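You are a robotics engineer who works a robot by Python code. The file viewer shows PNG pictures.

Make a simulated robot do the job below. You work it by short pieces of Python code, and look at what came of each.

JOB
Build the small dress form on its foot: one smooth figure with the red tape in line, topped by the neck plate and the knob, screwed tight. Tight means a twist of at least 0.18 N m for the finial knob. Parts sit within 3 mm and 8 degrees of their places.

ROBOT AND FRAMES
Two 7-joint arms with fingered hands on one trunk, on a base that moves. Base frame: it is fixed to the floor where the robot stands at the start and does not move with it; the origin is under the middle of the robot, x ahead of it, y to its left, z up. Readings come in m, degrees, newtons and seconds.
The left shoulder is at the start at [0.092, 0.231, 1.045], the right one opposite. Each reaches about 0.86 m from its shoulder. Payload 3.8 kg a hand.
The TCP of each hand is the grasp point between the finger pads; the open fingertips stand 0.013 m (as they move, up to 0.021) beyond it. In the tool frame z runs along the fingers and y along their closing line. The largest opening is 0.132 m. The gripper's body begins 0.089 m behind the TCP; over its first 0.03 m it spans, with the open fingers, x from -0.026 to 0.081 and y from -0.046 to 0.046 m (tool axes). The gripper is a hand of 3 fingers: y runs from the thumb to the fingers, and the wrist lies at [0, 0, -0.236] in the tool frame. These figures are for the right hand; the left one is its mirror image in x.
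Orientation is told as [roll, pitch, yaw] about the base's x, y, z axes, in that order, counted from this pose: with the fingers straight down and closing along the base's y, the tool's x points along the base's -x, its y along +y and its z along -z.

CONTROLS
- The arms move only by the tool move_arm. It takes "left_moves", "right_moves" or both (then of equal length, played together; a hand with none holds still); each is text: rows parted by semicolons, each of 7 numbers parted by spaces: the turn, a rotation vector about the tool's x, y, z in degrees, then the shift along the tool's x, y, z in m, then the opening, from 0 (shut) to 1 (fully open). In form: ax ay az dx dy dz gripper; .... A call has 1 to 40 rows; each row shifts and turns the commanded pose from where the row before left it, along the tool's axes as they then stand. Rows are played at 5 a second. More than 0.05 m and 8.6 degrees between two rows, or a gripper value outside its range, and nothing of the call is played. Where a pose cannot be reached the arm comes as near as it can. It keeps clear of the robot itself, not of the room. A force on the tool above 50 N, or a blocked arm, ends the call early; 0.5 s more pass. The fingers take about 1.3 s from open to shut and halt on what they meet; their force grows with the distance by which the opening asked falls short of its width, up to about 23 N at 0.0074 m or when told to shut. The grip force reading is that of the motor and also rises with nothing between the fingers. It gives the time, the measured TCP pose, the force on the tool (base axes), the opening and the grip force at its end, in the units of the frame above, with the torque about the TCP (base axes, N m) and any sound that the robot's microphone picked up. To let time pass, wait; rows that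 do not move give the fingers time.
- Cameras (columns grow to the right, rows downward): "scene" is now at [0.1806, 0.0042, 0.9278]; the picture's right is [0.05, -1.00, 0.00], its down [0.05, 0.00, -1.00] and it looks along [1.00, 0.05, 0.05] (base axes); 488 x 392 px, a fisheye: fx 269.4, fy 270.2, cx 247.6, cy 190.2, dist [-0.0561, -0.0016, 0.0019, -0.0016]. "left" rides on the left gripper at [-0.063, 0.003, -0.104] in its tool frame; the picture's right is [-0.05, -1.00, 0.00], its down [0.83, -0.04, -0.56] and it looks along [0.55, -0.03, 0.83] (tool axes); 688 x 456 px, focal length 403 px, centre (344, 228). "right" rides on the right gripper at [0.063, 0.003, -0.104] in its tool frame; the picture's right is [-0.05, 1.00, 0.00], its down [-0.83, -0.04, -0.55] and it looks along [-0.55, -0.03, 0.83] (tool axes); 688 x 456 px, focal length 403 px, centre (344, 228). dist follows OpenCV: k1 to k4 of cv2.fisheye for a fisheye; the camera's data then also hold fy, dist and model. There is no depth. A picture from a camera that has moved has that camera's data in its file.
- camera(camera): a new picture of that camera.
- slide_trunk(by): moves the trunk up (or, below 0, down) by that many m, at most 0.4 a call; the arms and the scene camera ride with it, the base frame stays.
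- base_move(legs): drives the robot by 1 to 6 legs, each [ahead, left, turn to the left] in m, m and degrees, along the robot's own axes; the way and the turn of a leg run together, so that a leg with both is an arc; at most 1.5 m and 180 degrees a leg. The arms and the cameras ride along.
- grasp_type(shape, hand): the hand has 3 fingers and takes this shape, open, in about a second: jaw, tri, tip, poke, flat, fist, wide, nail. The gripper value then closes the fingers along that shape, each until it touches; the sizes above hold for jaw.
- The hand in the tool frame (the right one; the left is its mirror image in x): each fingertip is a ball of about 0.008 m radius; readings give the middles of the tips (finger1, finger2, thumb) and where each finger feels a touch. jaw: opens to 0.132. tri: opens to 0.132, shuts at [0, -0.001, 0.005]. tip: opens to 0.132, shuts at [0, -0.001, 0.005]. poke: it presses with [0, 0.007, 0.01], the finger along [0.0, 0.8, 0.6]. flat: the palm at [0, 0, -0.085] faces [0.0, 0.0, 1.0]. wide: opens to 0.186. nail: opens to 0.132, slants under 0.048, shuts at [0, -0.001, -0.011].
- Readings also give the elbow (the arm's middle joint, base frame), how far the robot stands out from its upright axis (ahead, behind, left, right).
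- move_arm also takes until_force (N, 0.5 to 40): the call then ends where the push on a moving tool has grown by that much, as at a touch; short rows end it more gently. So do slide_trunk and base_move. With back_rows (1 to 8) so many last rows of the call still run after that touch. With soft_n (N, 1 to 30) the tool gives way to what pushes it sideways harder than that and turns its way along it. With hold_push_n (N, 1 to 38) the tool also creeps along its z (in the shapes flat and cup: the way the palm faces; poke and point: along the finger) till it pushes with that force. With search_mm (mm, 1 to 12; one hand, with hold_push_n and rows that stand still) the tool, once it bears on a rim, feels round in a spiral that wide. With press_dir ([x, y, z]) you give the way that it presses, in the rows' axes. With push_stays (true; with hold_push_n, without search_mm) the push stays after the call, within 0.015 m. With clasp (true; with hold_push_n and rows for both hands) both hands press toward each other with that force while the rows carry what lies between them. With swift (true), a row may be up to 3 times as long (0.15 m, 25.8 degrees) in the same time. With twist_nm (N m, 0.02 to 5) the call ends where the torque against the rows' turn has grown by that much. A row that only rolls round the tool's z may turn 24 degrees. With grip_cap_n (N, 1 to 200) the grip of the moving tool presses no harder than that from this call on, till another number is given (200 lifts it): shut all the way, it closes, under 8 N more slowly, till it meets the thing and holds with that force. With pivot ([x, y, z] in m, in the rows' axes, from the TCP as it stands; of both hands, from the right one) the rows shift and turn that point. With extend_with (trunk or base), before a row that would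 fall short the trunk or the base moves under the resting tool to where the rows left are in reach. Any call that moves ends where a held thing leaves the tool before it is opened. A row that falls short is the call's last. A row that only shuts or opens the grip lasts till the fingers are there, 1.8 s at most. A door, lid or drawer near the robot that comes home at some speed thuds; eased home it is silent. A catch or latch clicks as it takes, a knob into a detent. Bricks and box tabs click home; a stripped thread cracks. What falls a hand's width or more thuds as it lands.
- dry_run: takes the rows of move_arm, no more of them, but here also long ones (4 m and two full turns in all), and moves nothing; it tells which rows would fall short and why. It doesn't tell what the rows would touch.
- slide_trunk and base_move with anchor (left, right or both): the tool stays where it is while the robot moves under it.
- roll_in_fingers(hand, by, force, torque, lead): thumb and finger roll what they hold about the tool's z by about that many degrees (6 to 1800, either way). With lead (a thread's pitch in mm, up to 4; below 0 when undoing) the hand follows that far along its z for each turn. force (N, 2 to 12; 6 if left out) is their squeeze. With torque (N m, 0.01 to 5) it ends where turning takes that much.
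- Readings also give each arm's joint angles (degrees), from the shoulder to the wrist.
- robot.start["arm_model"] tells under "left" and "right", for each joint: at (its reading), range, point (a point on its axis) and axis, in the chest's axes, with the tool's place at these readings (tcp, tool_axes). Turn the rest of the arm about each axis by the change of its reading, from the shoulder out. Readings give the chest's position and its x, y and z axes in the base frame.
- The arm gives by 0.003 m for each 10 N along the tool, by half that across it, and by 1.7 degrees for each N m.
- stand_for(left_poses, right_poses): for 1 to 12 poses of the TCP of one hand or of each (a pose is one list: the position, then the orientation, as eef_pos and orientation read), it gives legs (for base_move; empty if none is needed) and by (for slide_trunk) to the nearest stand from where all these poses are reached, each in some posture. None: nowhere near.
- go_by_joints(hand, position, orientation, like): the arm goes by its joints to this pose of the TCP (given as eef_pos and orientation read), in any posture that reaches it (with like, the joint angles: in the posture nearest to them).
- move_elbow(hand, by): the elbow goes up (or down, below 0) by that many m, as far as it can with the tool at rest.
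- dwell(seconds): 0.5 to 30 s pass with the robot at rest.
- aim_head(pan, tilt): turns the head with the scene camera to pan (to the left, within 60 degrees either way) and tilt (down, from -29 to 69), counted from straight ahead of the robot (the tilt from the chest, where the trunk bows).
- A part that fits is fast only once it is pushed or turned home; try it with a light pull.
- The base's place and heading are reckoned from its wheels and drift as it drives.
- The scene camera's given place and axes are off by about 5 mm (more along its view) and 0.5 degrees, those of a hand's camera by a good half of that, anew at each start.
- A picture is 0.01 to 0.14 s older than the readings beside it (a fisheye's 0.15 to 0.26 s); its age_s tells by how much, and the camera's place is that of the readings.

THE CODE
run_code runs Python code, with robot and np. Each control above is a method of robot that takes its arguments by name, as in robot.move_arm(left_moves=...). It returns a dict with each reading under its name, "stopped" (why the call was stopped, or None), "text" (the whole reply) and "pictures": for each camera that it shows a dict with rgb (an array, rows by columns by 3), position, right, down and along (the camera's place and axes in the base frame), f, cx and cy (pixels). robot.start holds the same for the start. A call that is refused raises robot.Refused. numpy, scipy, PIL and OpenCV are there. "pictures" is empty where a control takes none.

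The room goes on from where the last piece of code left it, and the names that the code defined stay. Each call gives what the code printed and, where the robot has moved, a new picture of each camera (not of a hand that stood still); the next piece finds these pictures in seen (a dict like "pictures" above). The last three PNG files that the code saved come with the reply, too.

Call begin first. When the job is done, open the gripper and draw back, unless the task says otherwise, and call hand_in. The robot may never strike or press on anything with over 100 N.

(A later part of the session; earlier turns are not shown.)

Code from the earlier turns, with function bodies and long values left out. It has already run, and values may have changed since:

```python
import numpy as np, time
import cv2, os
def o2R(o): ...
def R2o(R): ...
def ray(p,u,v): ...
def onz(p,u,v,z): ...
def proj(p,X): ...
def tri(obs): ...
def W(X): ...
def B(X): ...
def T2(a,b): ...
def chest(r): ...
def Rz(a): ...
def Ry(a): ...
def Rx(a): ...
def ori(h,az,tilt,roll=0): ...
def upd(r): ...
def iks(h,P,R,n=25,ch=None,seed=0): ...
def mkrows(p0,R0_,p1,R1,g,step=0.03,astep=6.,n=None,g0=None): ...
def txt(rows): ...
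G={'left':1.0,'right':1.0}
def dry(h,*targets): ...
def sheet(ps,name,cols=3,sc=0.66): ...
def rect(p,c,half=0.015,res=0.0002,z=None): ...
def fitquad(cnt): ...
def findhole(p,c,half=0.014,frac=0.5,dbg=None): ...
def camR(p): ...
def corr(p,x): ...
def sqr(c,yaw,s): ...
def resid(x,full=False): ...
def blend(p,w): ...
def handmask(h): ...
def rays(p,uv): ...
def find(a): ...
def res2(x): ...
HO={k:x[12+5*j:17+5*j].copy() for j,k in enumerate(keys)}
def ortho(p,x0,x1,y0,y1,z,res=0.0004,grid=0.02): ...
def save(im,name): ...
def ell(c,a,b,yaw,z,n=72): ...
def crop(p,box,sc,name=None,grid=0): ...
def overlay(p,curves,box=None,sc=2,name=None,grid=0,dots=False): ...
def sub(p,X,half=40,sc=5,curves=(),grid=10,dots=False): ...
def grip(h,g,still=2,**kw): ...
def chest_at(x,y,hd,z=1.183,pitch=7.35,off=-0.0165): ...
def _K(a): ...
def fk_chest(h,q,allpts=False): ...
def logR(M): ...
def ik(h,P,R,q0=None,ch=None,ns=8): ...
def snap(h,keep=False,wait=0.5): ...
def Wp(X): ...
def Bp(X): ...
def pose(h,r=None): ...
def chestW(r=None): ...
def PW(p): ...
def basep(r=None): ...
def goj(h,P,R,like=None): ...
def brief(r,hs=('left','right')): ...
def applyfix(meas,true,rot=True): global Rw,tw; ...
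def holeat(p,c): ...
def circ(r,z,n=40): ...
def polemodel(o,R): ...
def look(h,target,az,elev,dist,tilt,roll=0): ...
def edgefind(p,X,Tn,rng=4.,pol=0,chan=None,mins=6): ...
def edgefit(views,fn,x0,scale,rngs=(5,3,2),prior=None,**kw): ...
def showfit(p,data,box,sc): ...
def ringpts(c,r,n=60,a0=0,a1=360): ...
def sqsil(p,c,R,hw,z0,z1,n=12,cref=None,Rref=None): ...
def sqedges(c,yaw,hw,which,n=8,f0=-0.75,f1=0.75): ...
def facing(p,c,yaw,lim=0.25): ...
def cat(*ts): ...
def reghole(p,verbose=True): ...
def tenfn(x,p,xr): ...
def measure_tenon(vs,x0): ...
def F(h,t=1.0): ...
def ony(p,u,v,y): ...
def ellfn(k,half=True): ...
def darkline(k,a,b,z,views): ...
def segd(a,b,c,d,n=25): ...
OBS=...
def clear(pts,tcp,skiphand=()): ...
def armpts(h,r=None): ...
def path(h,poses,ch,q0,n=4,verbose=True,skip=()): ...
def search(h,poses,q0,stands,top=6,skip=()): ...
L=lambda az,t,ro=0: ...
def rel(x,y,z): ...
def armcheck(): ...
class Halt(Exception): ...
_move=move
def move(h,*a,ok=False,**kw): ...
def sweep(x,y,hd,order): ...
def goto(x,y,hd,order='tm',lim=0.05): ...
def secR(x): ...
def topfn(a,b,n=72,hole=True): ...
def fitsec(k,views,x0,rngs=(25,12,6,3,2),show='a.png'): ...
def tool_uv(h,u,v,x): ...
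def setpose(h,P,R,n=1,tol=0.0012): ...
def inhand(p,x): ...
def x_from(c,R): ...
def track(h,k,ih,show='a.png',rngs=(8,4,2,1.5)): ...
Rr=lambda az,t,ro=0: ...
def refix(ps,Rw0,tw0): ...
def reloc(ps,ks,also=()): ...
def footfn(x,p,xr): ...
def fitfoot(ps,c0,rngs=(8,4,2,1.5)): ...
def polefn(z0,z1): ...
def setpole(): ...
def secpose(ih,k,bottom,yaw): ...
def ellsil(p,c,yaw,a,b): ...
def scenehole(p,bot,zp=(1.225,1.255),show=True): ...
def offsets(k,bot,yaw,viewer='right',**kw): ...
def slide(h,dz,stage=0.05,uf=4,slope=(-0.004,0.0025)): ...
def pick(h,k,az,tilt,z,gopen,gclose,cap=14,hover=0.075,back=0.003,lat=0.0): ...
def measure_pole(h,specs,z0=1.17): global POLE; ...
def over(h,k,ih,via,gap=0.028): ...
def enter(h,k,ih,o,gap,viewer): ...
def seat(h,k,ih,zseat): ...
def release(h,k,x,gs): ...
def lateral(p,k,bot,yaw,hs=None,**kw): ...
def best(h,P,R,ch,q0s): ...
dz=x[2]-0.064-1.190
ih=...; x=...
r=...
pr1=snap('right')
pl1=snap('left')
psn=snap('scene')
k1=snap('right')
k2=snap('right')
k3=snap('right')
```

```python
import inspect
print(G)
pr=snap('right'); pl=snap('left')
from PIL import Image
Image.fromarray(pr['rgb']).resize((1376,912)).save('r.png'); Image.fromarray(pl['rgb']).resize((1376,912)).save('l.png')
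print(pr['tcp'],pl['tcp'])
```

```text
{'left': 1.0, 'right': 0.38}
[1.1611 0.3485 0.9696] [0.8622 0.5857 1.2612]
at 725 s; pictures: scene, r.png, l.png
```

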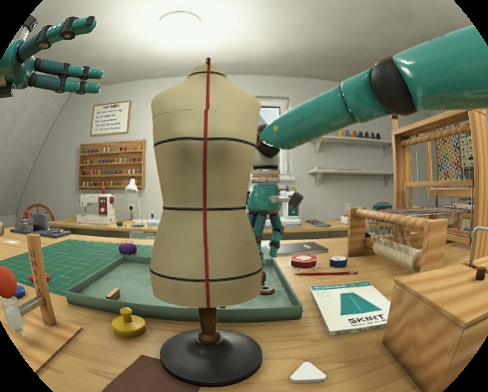

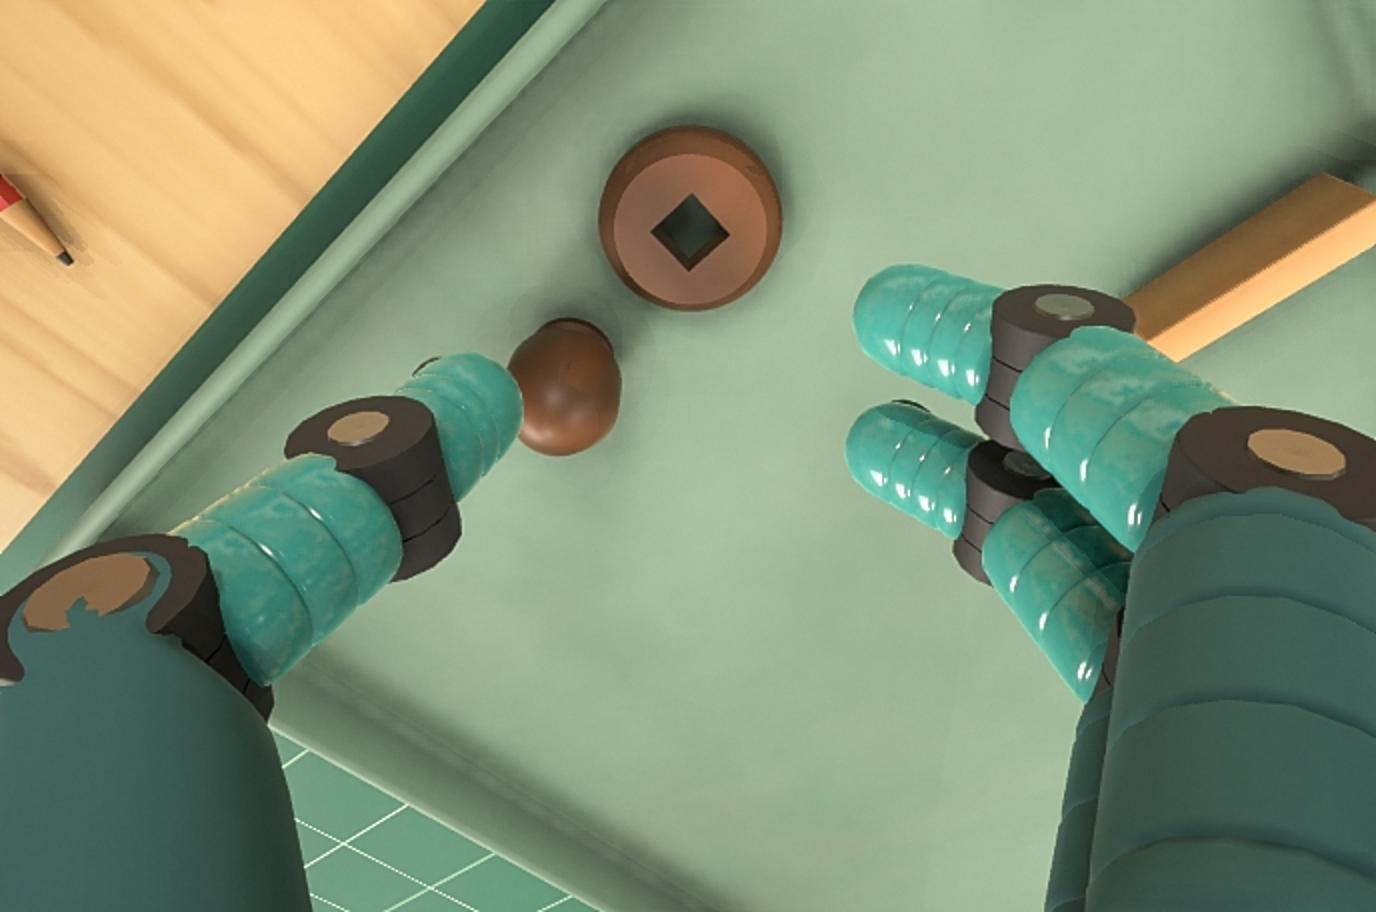

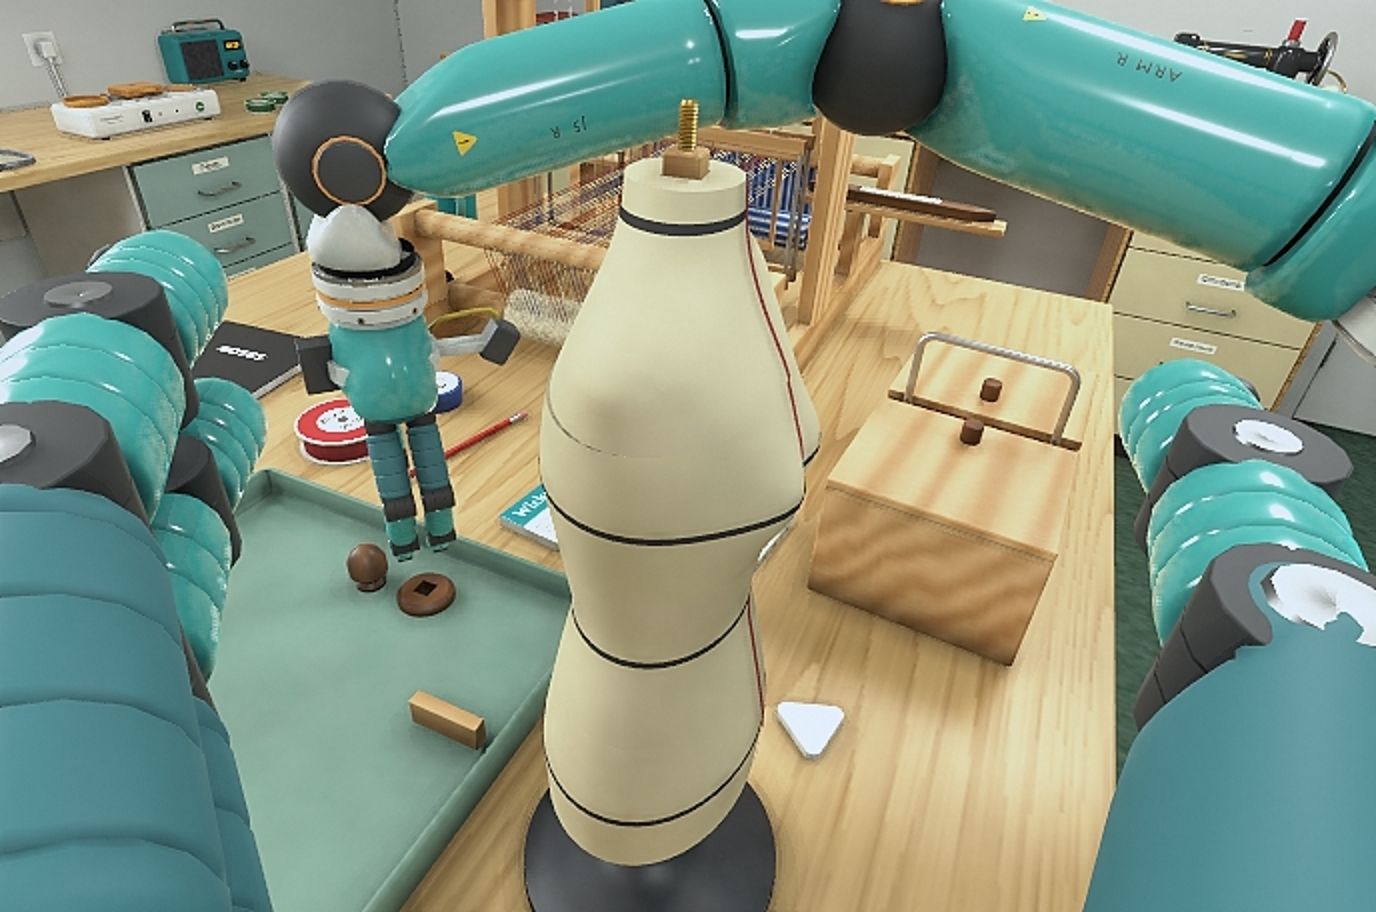

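```python
o=holeat(pr,np.array([1.1595,0.347,0.895])); print(o)
R=Rr(-128,0); print(R.round(3))
tgt=np.r_[o[0][:2],0.925]-R[:,1]*0.0008
r=move('right',d=tgt-pr['tcp'],step=0.006,until_force=2.0); brief(r,['right']); print(r['right_fingertips'])
p=snap('right'); print(p['tcp'],holeat(p,o[0]))
Image.fromarray(p['rgb']).resize((1376,912)).save('r.png')
```

```text
(array([1.1592, 0.347 , 0.895 ]), np.float64(1.949974433977966), np.float64(0.012440098742026465))
[[-0.616 -0.788  0.   ]
 [-0.788  0.616  0.   ]
 [ 0.     0.    -1.   ]]
right p [1.1583 0.3445 0.9231] z [ 0.006 -0.    -1.   ] y [-0.789  0.615 -0.005] F [-0.3 -0.5 -0.5] T [ 0.01  0.04 -0.02] w 0.0509 gf 0.0 q [  97   64 -108   57  -63   71   82] el [0.93 0.17 1.24]
right p [1.1583 0.3445 0.9231] z [ 0.006 -0.    -1.   ] y [-0.789  0.615 -0.005] F [-0.3 -0.5 -0.5] T [ 0.01  0.04 -0.02] w 0.0509 gf 0.0 q [  97   64 -108   57  -63   71   82] el [0.93 0.17 1.24]
[[0.0118, 0.0331, 0.0055], [-0.0122, 0.0336, 0.0056], [-0.0001, -0.0343, 0.0041]]
[1.1587 0.3456 0.9247] (array([1.159 , 0.3468, 0.895 ]), np.float64(2.34130905470153), np.float64(0.012483437334757824))
at 728 s; pictures: scene, right, r.png
```

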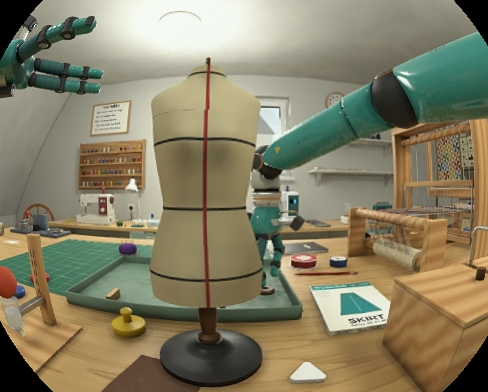

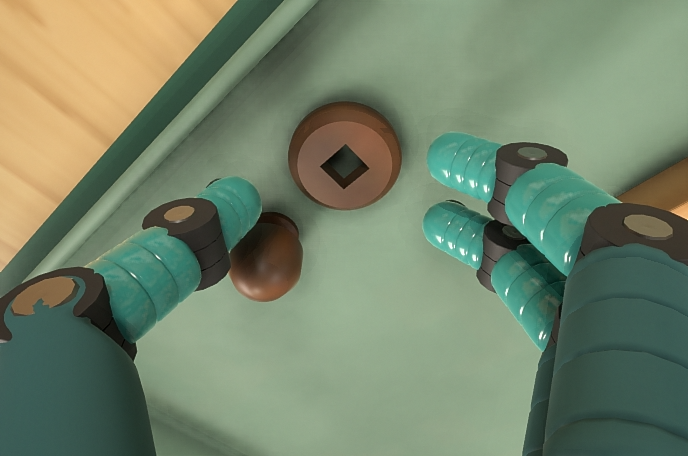

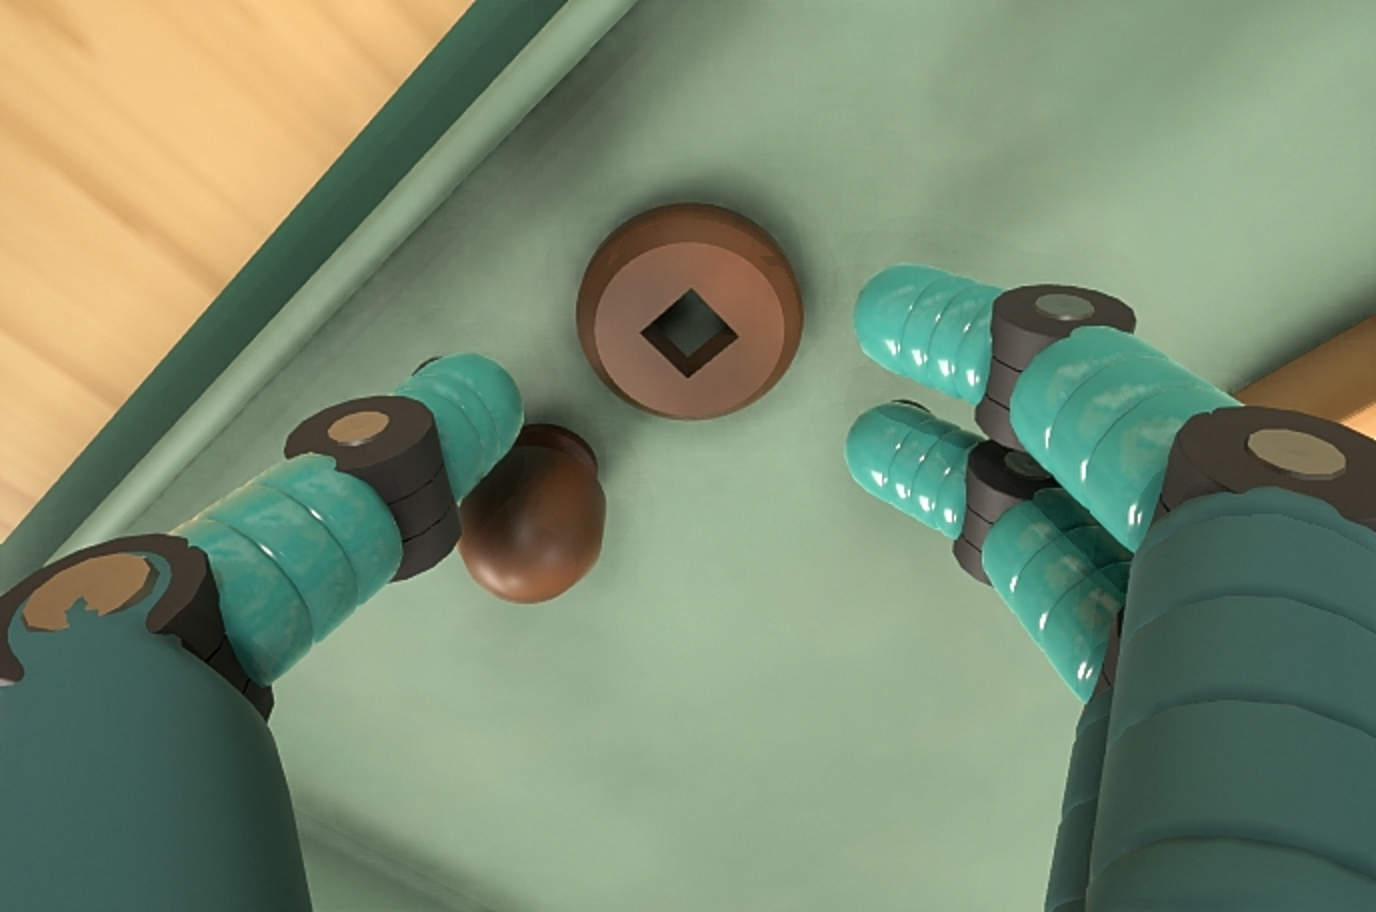

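```python
k4=p; k5=pr
dd=np.r_[np.array([1.159,0.3468])-R[:2,1]*0.0008-p['tcp'][:2],0]; print(dd)
r=move('right',d=dd*0.7+[0,0,-0.018],step=0.004,until_force=1.8); brief(r,['right']); print(r['stopped'])
if not r['stopped']:
    r=move('right',d=[0,0,-0.011],step=0.001,until_force=1.8); print(r['stopped'])
print(F('right',0.6)); print(r['text'])
p=snap('right'); print(p['tcp'],holeat(p,o[0]))
Image.fromarray(p['rgb']).resize((1376,912)).save('r.png')
```

```text
[0.0009 0.0007 0.    ]
right p [1.1588 0.345  0.9067] z [ 0.006 -0.    -1.   ] y [-0.789  0.615 -0.005] F [-0.8  0.3 -0.4] T [-0.05  0.02  0.01] w 0.0509 gf 0.1 q [  95   63 -108   56  -63   69   81] el [0.93 0.17 1.23]
right p [1.1588 0.345  0.9067] z [ 0.006 -0.    -1.   ] y [-0.789  0.615 -0.005] F [-0.8  0.3 -0.4] T [-0.05  0.02  0.01] w 0.0509 gf 0.1 q [  95   63 -108   56  -63   69   81] el [0.93 0.17 1.23]
None
right p [1.1582 0.3456 0.9003] z [ 0.008 -0.002 -1.   ] y [-0.789  0.615 -0.007] F [0.2 0.6 0.9] T [-0.01  0.02 -0.01] w 0.0509 gf 0.0 q [  95   63 -108   56  -63   69   81] el [0.93 0.17 1.23]
  stopped: stopped in row 9 (right hand): the force on the tool changed by as much as was asked; the commanded pose now lies on the row's line, as far along as the tool got ['right_touch: [[0.0153, 0.0335, 0.014], -, -]', "stopped in row 9 (right hand): the force on the tool changed by as much as was asked; the commanded pose now lies on the row's line, as far along as the tool got"]
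stopped in row 9 (right hand): the force on the tool changed by as much as was asked; the commanded pose now lies on the row's line, as far along as the tool got
[0.0068 0.322  1.29  ]
t: 731.5
left_eef_pos: [1.0146, 0.2096, 1.2609]
left_orientation: [-57.1, -89.9, -33.6]
left_wrist_force: [-0.5, -0.2, -0.6]
left_ft_torque: [-0.02, 0.01, 0.01]
left_grip_width: 0.1314
left_gripper_force: 0.0
left_shape: jaw
left_fingertips: [[-0.0124, 0.0742, 0.0065], [0.012, 0.0741, 0.0057], [-0.0001, -0.0755, 0.004]]
left_joint angles: [77.6, 37.5, -34.2, 79.0, -37.5, 61.4, -148.0]
left_elbow: [0.7773, 0.572, 1.1337]
right_eef_pos: [1.185, -0.1322, 0.9003]
right_orientation: [-0.4, -0.2, 27.5]
right_wrist_force: [0.4, 0.5, 0.9]
right_ft_torque: [0.0, 0.02, -0.01]
right_grip_width: 0.0509
right_gripper_force: 0.0
right_shape: jaw
right_fingertips: [[0.0118, 0.0331, 0.0055], [-0.0122, 0.0336, 0.0056], [-0.0001, -0.0343, 0.0041]]
right_touch: [[0.0153, 0.0335, 0.014], -, -]
right_joint angles: [94.6, 62.8, -108.2, 56.0, -62.6, 68.8, 81.2]
right_elbow: [0.9069, -0.1965, 1.2316]
right joints allow a turn about the tool's z of: [100.0, -250.0]
trunk travel left (down, up): [-0.477, 0.005]
robot x, y, heading: [0.538, 0.1624, 13.0]
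stands out: [0.608, 0.28, 0.423, 0.511]
chest position: [0.5208, 0.1601, 1.1799]
chest axes: [[0.964, 0.2225, -0.1458], [-0.2249, 0.9744, 0.0], [0.142, 0.0328, 0.9893]]
head pan, tilt: [-39.9, 0.0]
stopped in row 9 (right hand): the force on the tool changed by as much as was asked; the commanded pose now lies on the row's line, as far along as the tool got
[1.159  0.347  0.9021] (array([1.1595, 0.3476, 0.895 ]), np.float64(2.1113250781049224), np.float64(0.012613145618904068))
at 733 s; pictures: scene, right, left, r.png
```

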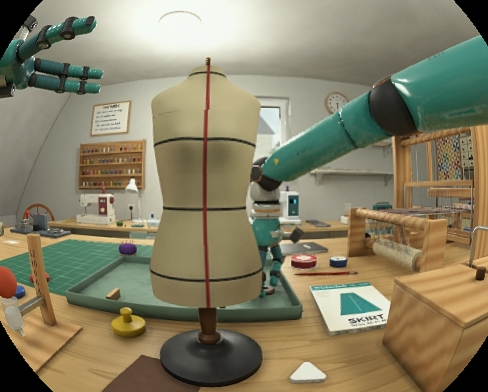

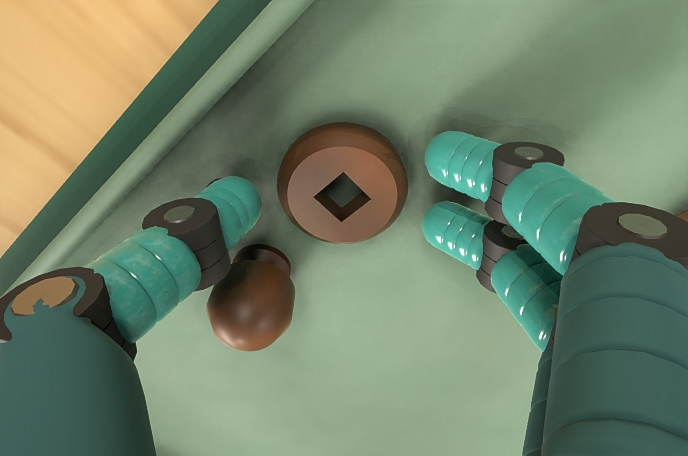

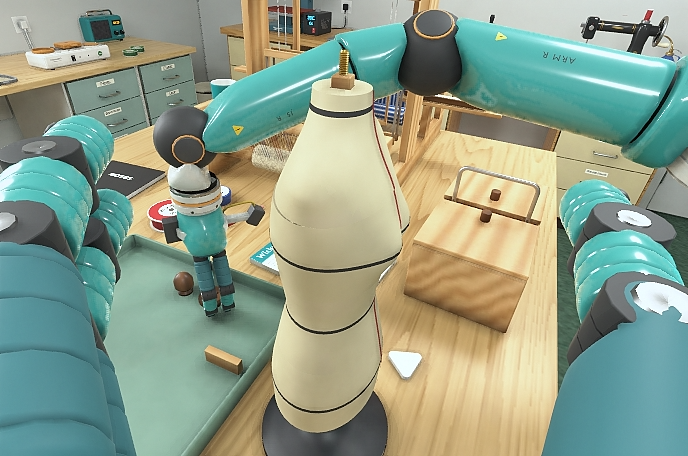

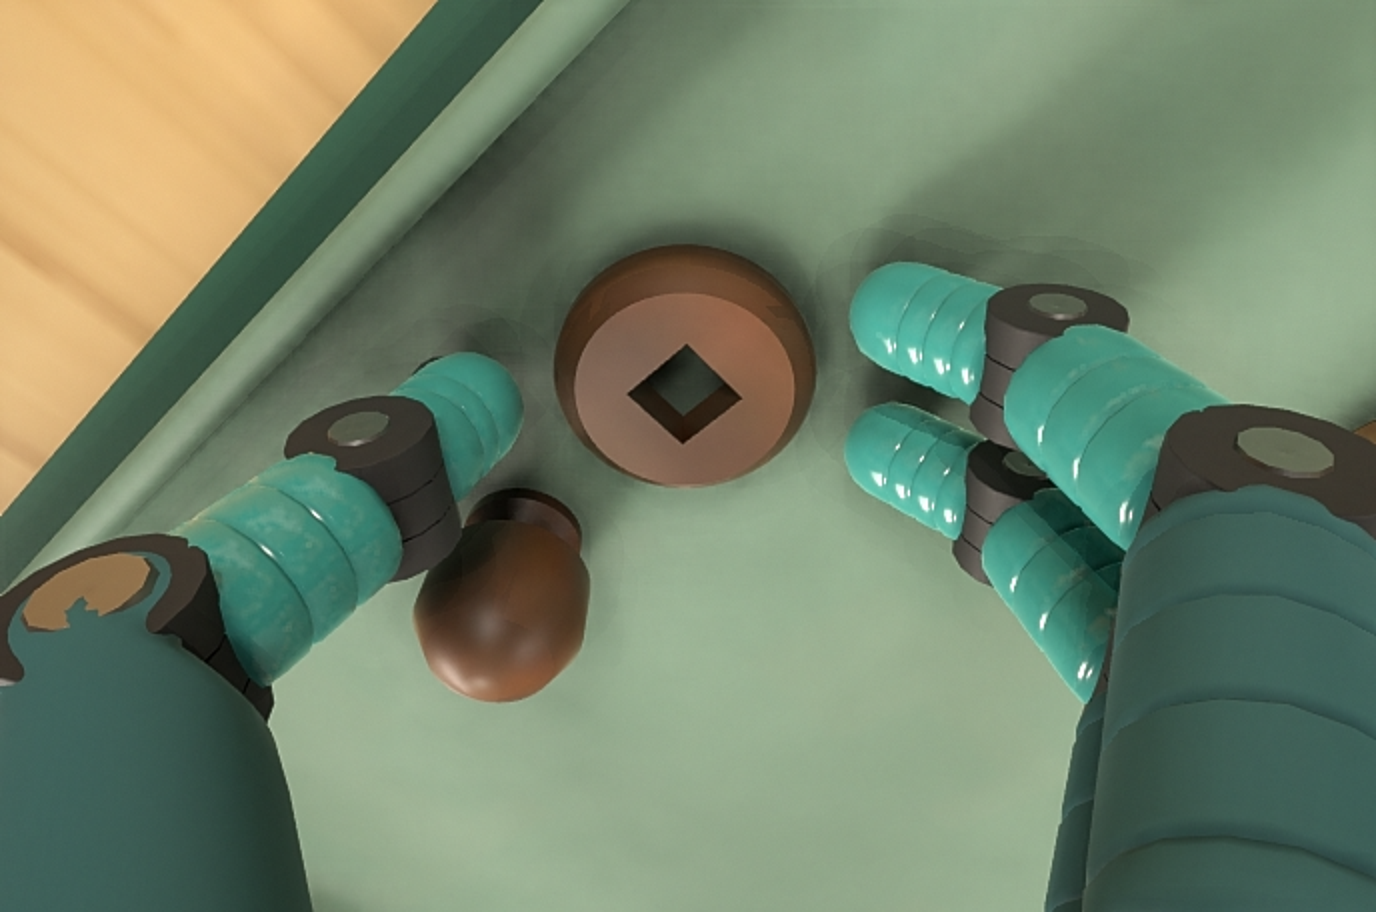

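```python
k6=p
r=upd(robot.move_arm(right_moves=txt([[-0.75,0,0,0,0,0.0002,0.38],[-0.75,0,0,0,0,0.0003,0.38],[0]*6+[0.38],[0]*6+[0.38]]))); brief(r,['right'])
r=grip('right',0.2,still=4,grip_cap_n=5); brief(r,['right']); print(r['right_fingertips'], r.get('right_touch'))
p=snap('right'); print(p['tcp'],holeat(p,o[0]))
Image.fromarray(p['rgb']).resize((1376,912)).save('r.png')
```

```text
right p [1.1601 0.3455 0.9019] z [-0.013  0.012 -1.   ] y [-0.79   0.613  0.017] F [-0.7 -0.6  3.2] T [-0.08 -0.08 -0.02] w 0.0491 gf 0.0 q [  94   63 -107   54  -61   70   80] el [0.93 0.17 1.23]
  stopped: None ['left_mean force: [-0.01, 0.18, -0.22]', 'right_mean force: [-0.01, -0.21, 2.38]', 'right_touch: [-, -, [0.0007, -0.038, 0.0137]]']
right p [1.1598 0.3458 0.9016] z [-0.017  0.018 -1.   ] y [-0.79   0.613  0.024] F [-0.5 -0.   2.5] T [ 0.   -0.03 -0.01] w 0.0296 gf 5.7 q [  94   63 -107   54  -61   70   79] el [0.94 0.17 1.23]
  stopped: None ['left_mean force: [-0.14, -0.05, 0.05]', 'right_mean force: [0.14, -0.11, 2.88]', 'right_touch: [[0.0092, 0.017, 0.009], [-0.0089, 0.0168, 0.0091], [0.0009, -0.0178, 0.0061]]']
[[0.0118, 0.0205, 0.0048], [-0.011, 0.0214, 0.0051], [0.0001, -0.0221, 0.0031]] [[0.0092, 0.017, 0.009], [-0.0089, 0.0168, 0.0091], [0.0009, -0.0178, 0.0061]]
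[1.1597 0.3461 0.9011] (array([1.1606, 0.3466, 0.895 ]), np.float64(1.3475266794410958), np.float64(0.012547050360511618))
at 736 s; pictures: scene, right, left, r.png
```

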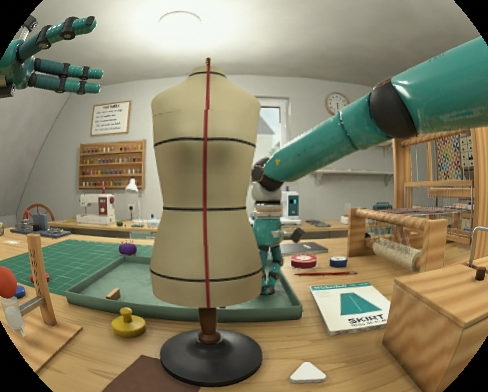

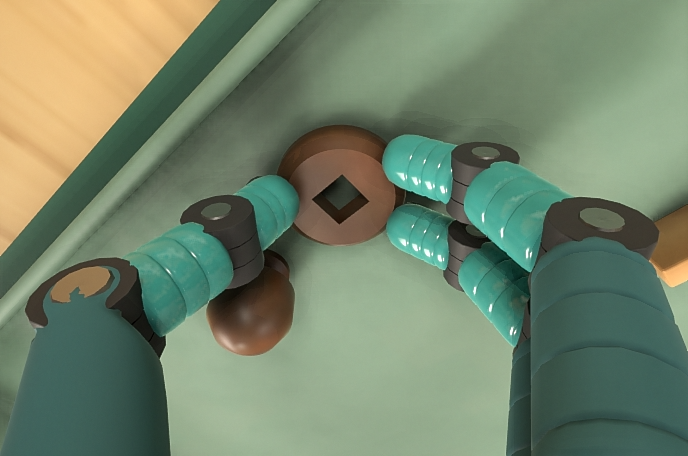

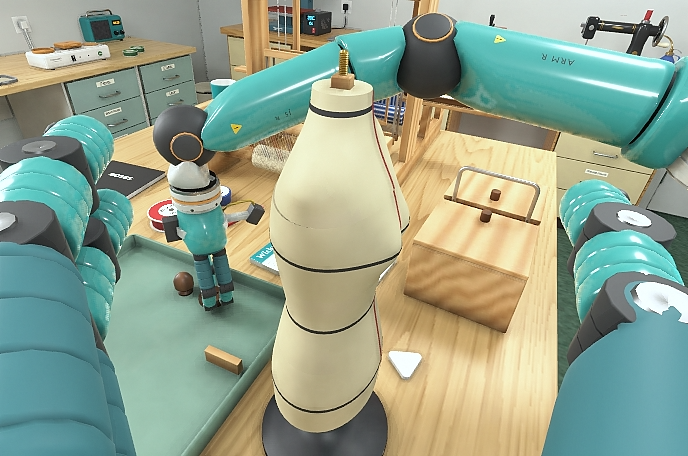

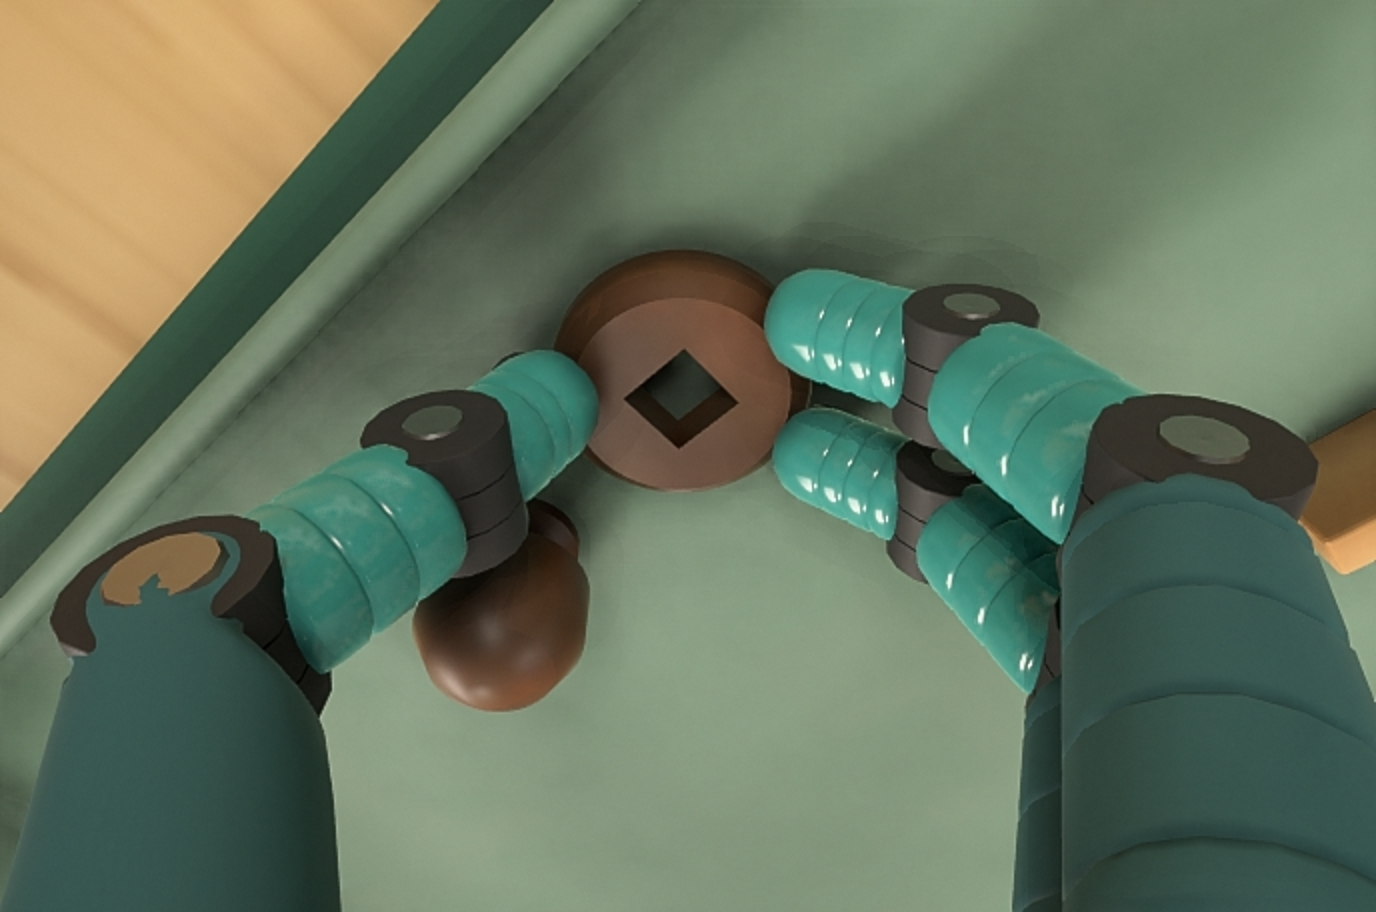

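```python
r=grip('right',0.36,still=2)
R=Rr(-128,0)
r=move('right',d=[0,0,0.02],step=0.007,quiet=True)
r=move('right',[1.1595,0.347,0.965],R,step=0.015)
r=upd(robot.grasp_type(shape='nail',hand='right')); G['right']=1.0; print(r['right_fingertips'],r['right_grip_width'])
for g in (0.5,0.40,0.36,0.30,0.25):
    r=grip('right',g,still=2); print(g,r['right_grip_width'],r['right_fingertips'])
r=grip('right',0.36,still=2)
p=snap('right'); print(p['tcp'],holeat(p,o[0]))
Image.fromarray(p['rgb']).resize((1376,912)).save('r.png')
```

```text
right p [1.1578 0.3458 0.9671] z [-0.001 -0.004 -1.   ] y [-0.791  0.612 -0.002] F [0.3 0.1 0.3] T [0.01 0.03 0.  ] w 0.0483 gf 0.2 q [ 101   65 -107   57  -63   76   82] el [0.93 0.17 1.26]
[[0.0118, 0.0733, 0.0046], [-0.0127, 0.0744, 0.0055], [-0.0003, -0.0729, 0.0052]] 0.131
0.5 0.0664 [[0.0116, 0.0402, 0.001], [-0.012, 0.0402, 0.0018], [-0.0001, -0.0422, 0.0012]]
0.4 0.053 [[0.0124, 0.0346, -0.0069], [-0.0117, 0.0345, -0.0076], [-0.0003, -0.0362, -0.007]]
0.36 0.049 [[0.012, 0.0321, -0.0103], [-0.0121, 0.031, -0.0094], [-0.0005, -0.0334, -0.0104]]
0.3 0.0399 [[0.0122, 0.028, -0.0109], [-0.012, 0.0279, -0.0113], [0.0004, -0.0273, -0.0121]]
0.25 0.0333 [[0.0116, 0.0253, -0.0105], [-0.0121, 0.0253, -0.0099], [-0.0003, -0.0257, -0.0108]]
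[1.1576 0.3474 0.9655] (array([1.1582, 0.3467, 0.895 ]), np.float64(1.6789429627569523), np.float64(0.012460011290992643))
at 749 s; pictures: scene, right, left, r.png
```

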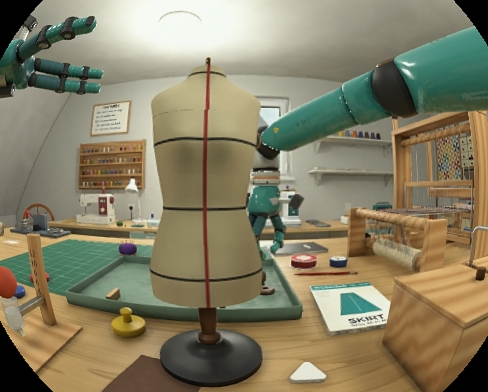

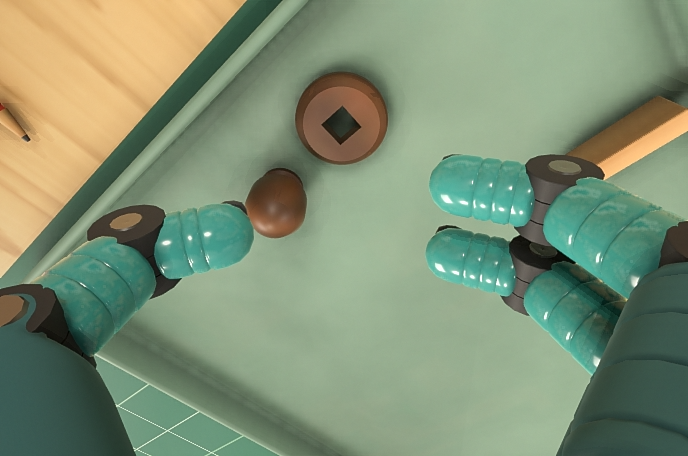

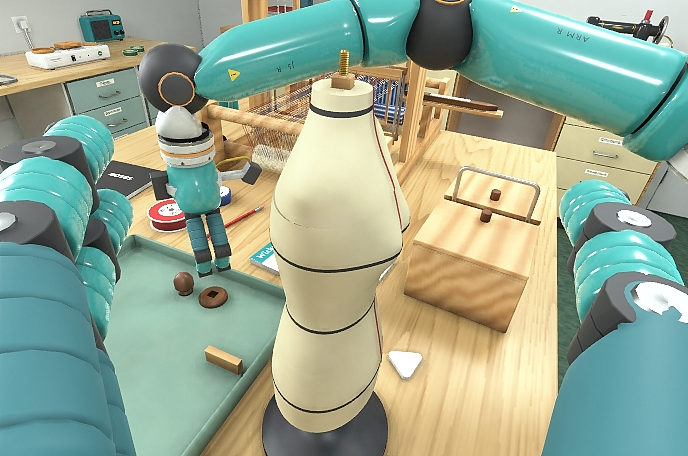

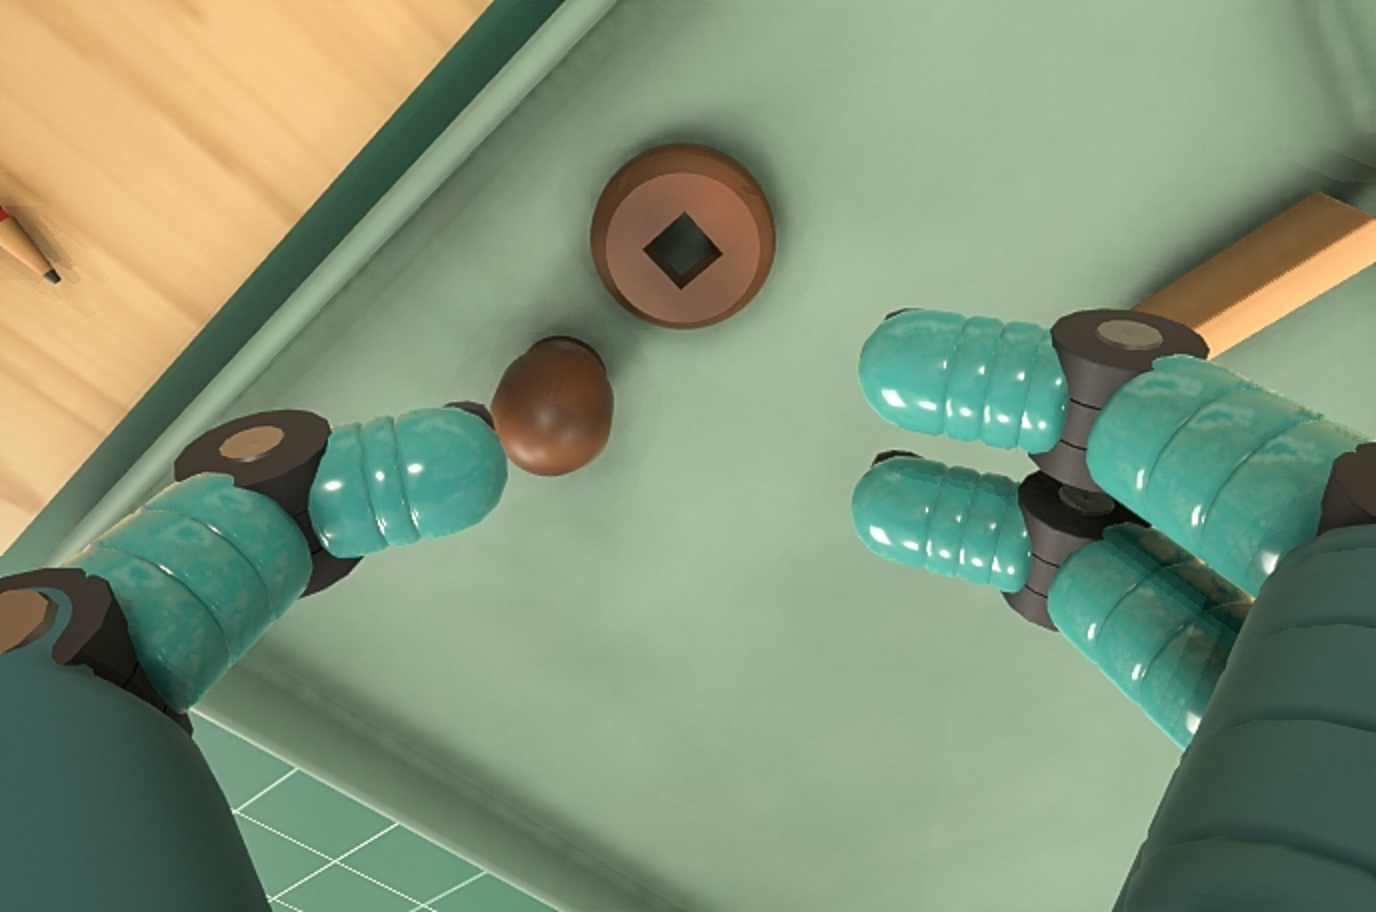

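```python
def ray(p,u):
    d=p['along']+p['right']*(u[0]-p['cx'])/p['f']+p['down']*(u[1]-p['cy'])/p['f']; return d/np.linalg.norm(d)
def intool(p,u,x):
    o_=p['R'].T@(p['position']-p['tcp']); d=p['R'].T@ray(p,u); return o_+d*(x-o_[0])/d[0]
for nm,u,x in [('thumb joint',(252,443),0.010),('thumb joint outer',(178,465),0.010),('thumb 2nd joint',(15,620),0.012),('finger joint',(1130,335),0.022),('thumb nail',(470,405),0.004)]:
    print(nm,intool(p,np.array(u)/2,x).round(4))
# tray wall: triangulate top inner edge from two views
def linepts(p,us,z): return np.array([onz(p,np.array(u)/2,z) for u in us])
for z in (0.905,0.91,0.915):
    print(z,linepts(k6,[(640,0),(300,330),(10,650)],z).round(4).tolist(),linepts(p,[(615,0),(380,250),(100,530)],z).round(4).tolist())
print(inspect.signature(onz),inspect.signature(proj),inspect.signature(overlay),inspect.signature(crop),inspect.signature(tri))
```

```text
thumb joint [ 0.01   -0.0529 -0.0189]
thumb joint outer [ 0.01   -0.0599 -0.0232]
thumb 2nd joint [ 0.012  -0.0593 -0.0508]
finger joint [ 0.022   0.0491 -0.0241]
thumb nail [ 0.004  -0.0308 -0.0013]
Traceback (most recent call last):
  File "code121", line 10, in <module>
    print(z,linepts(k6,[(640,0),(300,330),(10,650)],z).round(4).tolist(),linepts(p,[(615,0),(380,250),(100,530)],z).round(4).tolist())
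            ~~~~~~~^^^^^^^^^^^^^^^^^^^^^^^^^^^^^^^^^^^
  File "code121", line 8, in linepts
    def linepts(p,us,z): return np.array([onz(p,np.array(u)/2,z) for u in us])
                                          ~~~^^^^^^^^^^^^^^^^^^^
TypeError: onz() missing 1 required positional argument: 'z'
at 749 s; pictures: none, as the robot has not moved
```

```python
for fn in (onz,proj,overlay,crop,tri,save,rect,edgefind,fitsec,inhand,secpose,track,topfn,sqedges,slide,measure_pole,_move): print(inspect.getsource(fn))
def linepts(p,us,z): return np.array([onz(p,u[0]/2,u[1]/2,z) for u in us])
for z in (0.905,0.91,0.915):
    print(z,linepts(k6,[(640,0),(300,330),(10,650)],z).round(4).tolist(),linepts(p,[(615,0),(380,250),(100,530)],z).round(4).tolist())
```

```text
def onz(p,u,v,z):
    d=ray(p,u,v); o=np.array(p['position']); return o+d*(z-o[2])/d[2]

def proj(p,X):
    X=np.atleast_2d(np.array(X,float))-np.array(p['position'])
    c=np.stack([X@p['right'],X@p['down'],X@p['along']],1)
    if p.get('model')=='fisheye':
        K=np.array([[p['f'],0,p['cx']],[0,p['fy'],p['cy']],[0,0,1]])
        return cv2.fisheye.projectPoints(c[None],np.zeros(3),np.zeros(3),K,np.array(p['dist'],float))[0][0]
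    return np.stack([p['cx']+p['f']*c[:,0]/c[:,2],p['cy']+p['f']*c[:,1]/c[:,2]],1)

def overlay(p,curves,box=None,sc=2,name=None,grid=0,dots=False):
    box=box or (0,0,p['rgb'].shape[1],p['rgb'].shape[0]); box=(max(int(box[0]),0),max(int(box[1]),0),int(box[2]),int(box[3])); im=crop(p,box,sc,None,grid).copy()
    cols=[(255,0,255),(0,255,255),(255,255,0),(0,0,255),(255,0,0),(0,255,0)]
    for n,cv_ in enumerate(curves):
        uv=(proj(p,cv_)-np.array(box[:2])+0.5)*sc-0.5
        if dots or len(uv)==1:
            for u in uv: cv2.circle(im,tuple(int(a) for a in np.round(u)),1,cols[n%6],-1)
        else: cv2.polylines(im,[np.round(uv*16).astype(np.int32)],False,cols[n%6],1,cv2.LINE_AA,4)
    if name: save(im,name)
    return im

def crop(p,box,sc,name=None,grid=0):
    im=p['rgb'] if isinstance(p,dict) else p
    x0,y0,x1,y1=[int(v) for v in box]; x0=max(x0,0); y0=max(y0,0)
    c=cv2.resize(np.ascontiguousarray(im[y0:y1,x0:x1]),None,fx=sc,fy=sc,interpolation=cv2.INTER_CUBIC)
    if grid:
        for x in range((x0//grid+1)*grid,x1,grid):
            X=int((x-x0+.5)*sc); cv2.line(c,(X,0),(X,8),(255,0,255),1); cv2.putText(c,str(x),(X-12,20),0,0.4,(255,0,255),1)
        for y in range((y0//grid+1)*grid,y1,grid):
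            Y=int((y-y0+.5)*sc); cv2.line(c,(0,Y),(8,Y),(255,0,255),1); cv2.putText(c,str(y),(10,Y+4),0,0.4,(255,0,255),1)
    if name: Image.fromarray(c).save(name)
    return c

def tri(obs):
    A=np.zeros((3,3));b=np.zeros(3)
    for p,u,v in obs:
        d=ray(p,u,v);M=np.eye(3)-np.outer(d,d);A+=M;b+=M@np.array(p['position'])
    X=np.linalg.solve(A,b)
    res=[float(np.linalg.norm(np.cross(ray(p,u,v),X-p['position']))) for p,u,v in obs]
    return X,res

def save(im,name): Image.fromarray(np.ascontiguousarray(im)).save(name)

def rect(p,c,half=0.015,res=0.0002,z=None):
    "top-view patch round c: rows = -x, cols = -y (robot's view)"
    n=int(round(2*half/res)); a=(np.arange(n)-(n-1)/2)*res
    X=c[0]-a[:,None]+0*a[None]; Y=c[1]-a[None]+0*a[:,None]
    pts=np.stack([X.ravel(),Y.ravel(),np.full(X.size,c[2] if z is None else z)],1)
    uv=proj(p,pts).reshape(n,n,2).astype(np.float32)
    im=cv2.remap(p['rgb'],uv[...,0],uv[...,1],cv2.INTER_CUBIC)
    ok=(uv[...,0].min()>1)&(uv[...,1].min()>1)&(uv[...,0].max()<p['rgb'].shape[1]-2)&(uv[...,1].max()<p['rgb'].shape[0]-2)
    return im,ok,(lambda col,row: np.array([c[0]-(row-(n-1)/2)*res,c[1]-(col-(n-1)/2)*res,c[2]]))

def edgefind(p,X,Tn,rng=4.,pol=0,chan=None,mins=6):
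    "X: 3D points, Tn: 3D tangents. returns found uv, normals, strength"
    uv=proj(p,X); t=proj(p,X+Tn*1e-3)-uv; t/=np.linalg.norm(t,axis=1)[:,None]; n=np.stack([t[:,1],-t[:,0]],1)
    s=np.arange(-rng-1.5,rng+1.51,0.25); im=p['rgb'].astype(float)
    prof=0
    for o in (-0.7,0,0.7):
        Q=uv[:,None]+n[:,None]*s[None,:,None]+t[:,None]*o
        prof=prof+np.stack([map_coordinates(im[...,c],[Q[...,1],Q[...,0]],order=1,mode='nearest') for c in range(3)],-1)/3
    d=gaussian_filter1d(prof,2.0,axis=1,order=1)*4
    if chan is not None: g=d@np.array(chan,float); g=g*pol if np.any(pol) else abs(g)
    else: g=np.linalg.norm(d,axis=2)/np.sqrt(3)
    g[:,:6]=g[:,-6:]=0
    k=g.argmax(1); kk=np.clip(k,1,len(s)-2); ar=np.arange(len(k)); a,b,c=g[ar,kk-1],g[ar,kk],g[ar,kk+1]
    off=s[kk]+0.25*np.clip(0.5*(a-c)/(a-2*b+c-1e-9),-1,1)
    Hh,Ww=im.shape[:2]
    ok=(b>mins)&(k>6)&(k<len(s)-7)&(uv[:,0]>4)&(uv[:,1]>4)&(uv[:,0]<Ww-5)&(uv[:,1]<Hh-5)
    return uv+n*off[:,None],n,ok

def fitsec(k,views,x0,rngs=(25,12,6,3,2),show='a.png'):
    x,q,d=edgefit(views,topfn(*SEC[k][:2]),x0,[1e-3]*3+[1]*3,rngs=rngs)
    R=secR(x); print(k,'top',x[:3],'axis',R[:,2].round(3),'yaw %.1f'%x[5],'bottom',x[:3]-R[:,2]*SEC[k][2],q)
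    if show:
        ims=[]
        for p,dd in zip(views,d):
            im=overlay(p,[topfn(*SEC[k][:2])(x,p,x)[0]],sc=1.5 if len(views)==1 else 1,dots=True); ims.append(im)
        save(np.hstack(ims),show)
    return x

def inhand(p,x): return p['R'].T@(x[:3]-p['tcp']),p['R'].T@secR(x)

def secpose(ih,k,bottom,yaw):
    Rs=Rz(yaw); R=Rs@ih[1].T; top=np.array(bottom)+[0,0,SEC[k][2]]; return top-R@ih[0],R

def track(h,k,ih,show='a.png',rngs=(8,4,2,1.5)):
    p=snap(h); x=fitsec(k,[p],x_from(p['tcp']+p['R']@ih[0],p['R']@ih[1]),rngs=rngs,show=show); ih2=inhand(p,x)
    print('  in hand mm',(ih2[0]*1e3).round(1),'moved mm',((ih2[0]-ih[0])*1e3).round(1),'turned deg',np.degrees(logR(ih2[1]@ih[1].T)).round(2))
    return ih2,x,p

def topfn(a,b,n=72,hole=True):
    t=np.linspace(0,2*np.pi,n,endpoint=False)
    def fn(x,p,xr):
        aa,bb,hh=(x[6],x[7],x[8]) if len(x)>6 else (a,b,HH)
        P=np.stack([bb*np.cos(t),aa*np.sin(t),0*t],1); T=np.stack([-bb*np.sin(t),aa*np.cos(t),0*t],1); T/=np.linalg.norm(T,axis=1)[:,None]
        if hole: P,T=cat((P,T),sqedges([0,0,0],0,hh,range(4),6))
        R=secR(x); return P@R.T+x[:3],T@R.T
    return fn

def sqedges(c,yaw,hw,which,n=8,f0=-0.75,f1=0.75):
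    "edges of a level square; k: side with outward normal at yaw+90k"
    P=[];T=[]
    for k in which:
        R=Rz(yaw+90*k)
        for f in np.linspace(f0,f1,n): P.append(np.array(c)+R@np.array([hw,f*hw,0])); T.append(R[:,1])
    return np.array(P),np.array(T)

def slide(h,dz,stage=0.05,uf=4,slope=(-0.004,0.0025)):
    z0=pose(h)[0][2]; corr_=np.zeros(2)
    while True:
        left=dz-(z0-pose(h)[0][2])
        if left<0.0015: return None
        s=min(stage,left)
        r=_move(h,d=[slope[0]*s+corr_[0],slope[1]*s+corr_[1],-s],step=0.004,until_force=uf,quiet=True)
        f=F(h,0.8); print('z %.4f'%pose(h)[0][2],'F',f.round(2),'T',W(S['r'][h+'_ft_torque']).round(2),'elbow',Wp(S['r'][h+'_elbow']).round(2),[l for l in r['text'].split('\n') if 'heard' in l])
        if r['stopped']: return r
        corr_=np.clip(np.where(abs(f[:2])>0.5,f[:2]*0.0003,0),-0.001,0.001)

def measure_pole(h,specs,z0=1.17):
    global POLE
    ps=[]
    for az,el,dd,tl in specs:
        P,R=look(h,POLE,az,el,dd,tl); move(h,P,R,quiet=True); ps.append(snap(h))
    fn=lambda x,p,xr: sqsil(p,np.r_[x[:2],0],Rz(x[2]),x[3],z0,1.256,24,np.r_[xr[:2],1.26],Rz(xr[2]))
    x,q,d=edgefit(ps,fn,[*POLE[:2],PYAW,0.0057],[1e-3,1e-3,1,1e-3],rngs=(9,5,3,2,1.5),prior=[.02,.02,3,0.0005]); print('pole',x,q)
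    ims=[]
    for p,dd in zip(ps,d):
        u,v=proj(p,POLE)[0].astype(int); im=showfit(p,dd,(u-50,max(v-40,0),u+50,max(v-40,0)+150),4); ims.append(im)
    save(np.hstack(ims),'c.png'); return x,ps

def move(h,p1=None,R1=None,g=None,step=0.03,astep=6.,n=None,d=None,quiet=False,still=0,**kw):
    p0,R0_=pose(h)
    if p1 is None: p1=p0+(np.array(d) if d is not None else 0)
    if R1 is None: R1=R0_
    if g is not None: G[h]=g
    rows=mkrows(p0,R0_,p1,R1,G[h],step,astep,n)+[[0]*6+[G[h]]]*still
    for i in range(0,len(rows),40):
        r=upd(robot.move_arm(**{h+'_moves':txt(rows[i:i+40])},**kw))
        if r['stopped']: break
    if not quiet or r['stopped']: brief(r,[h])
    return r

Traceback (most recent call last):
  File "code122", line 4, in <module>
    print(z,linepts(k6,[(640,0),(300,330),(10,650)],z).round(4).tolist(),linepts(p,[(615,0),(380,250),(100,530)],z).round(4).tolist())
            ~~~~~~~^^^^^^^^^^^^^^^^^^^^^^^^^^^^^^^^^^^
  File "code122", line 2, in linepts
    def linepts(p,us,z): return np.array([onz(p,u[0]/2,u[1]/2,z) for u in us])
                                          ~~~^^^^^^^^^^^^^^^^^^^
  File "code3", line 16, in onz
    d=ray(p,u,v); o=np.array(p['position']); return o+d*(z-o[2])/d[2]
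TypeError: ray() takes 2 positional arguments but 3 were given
at 749 s; pictures: none, as the robot has not moved
```

```python
def ray(p,u,v):
    if p.get('model')=='fisheye':
        K=np.array([[p['f'],0,p['cx']],[0,p['fy'],p['cy']],[0,0,1]])
        a,b=cv2.fisheye.undistortPoints(np.array([[[u,v]]],float),K,np.array(p['dist'],float))[0,0]
    else: a,b=(u-p['cx'])/p['f'],(v-p['cy'])/p['f']
    d=np.array(p['along'])+np.array(p['right'])*a+np.array(p['down'])*b; return d/np.linalg.norm(d)
def intool(p,u,x):
    o_=p['R'].T@(p['position']-p['tcp']); d=p['R'].T@ray(p,*u); return o_+d*(x-o_[0])/d[0]
for z in (0.905,0.91,0.915):
    print(z,linepts(k6,[(640,0),(300,330),(10,650)],z).round(4).tolist(),linepts(p,[(615,0),(380,250),(100,530)],z).round(4).tolist())
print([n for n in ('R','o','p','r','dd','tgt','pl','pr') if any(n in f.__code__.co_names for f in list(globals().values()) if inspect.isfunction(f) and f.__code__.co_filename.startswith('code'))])
# knob position from the views
def knobc(p,u): return (p,u[0]/2,u[1]/2)
print(tri([knobc(k6,(502,612)),knobc(k4,(532,524)),knobc(k5,(565,388)),knobc(p,(553,408))]))
```

```text
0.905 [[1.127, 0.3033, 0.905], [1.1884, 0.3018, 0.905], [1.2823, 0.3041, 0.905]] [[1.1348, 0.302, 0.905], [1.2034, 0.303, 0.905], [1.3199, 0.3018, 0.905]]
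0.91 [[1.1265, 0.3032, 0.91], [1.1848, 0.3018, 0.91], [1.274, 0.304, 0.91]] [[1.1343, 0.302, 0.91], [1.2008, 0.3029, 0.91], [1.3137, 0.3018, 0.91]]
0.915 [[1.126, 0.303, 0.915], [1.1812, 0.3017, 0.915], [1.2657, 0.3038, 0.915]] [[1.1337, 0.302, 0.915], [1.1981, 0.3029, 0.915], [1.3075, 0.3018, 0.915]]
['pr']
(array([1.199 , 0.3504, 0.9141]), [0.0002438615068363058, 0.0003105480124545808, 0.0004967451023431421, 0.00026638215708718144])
at 749 s; pictures: none, as the robot has not moved
```

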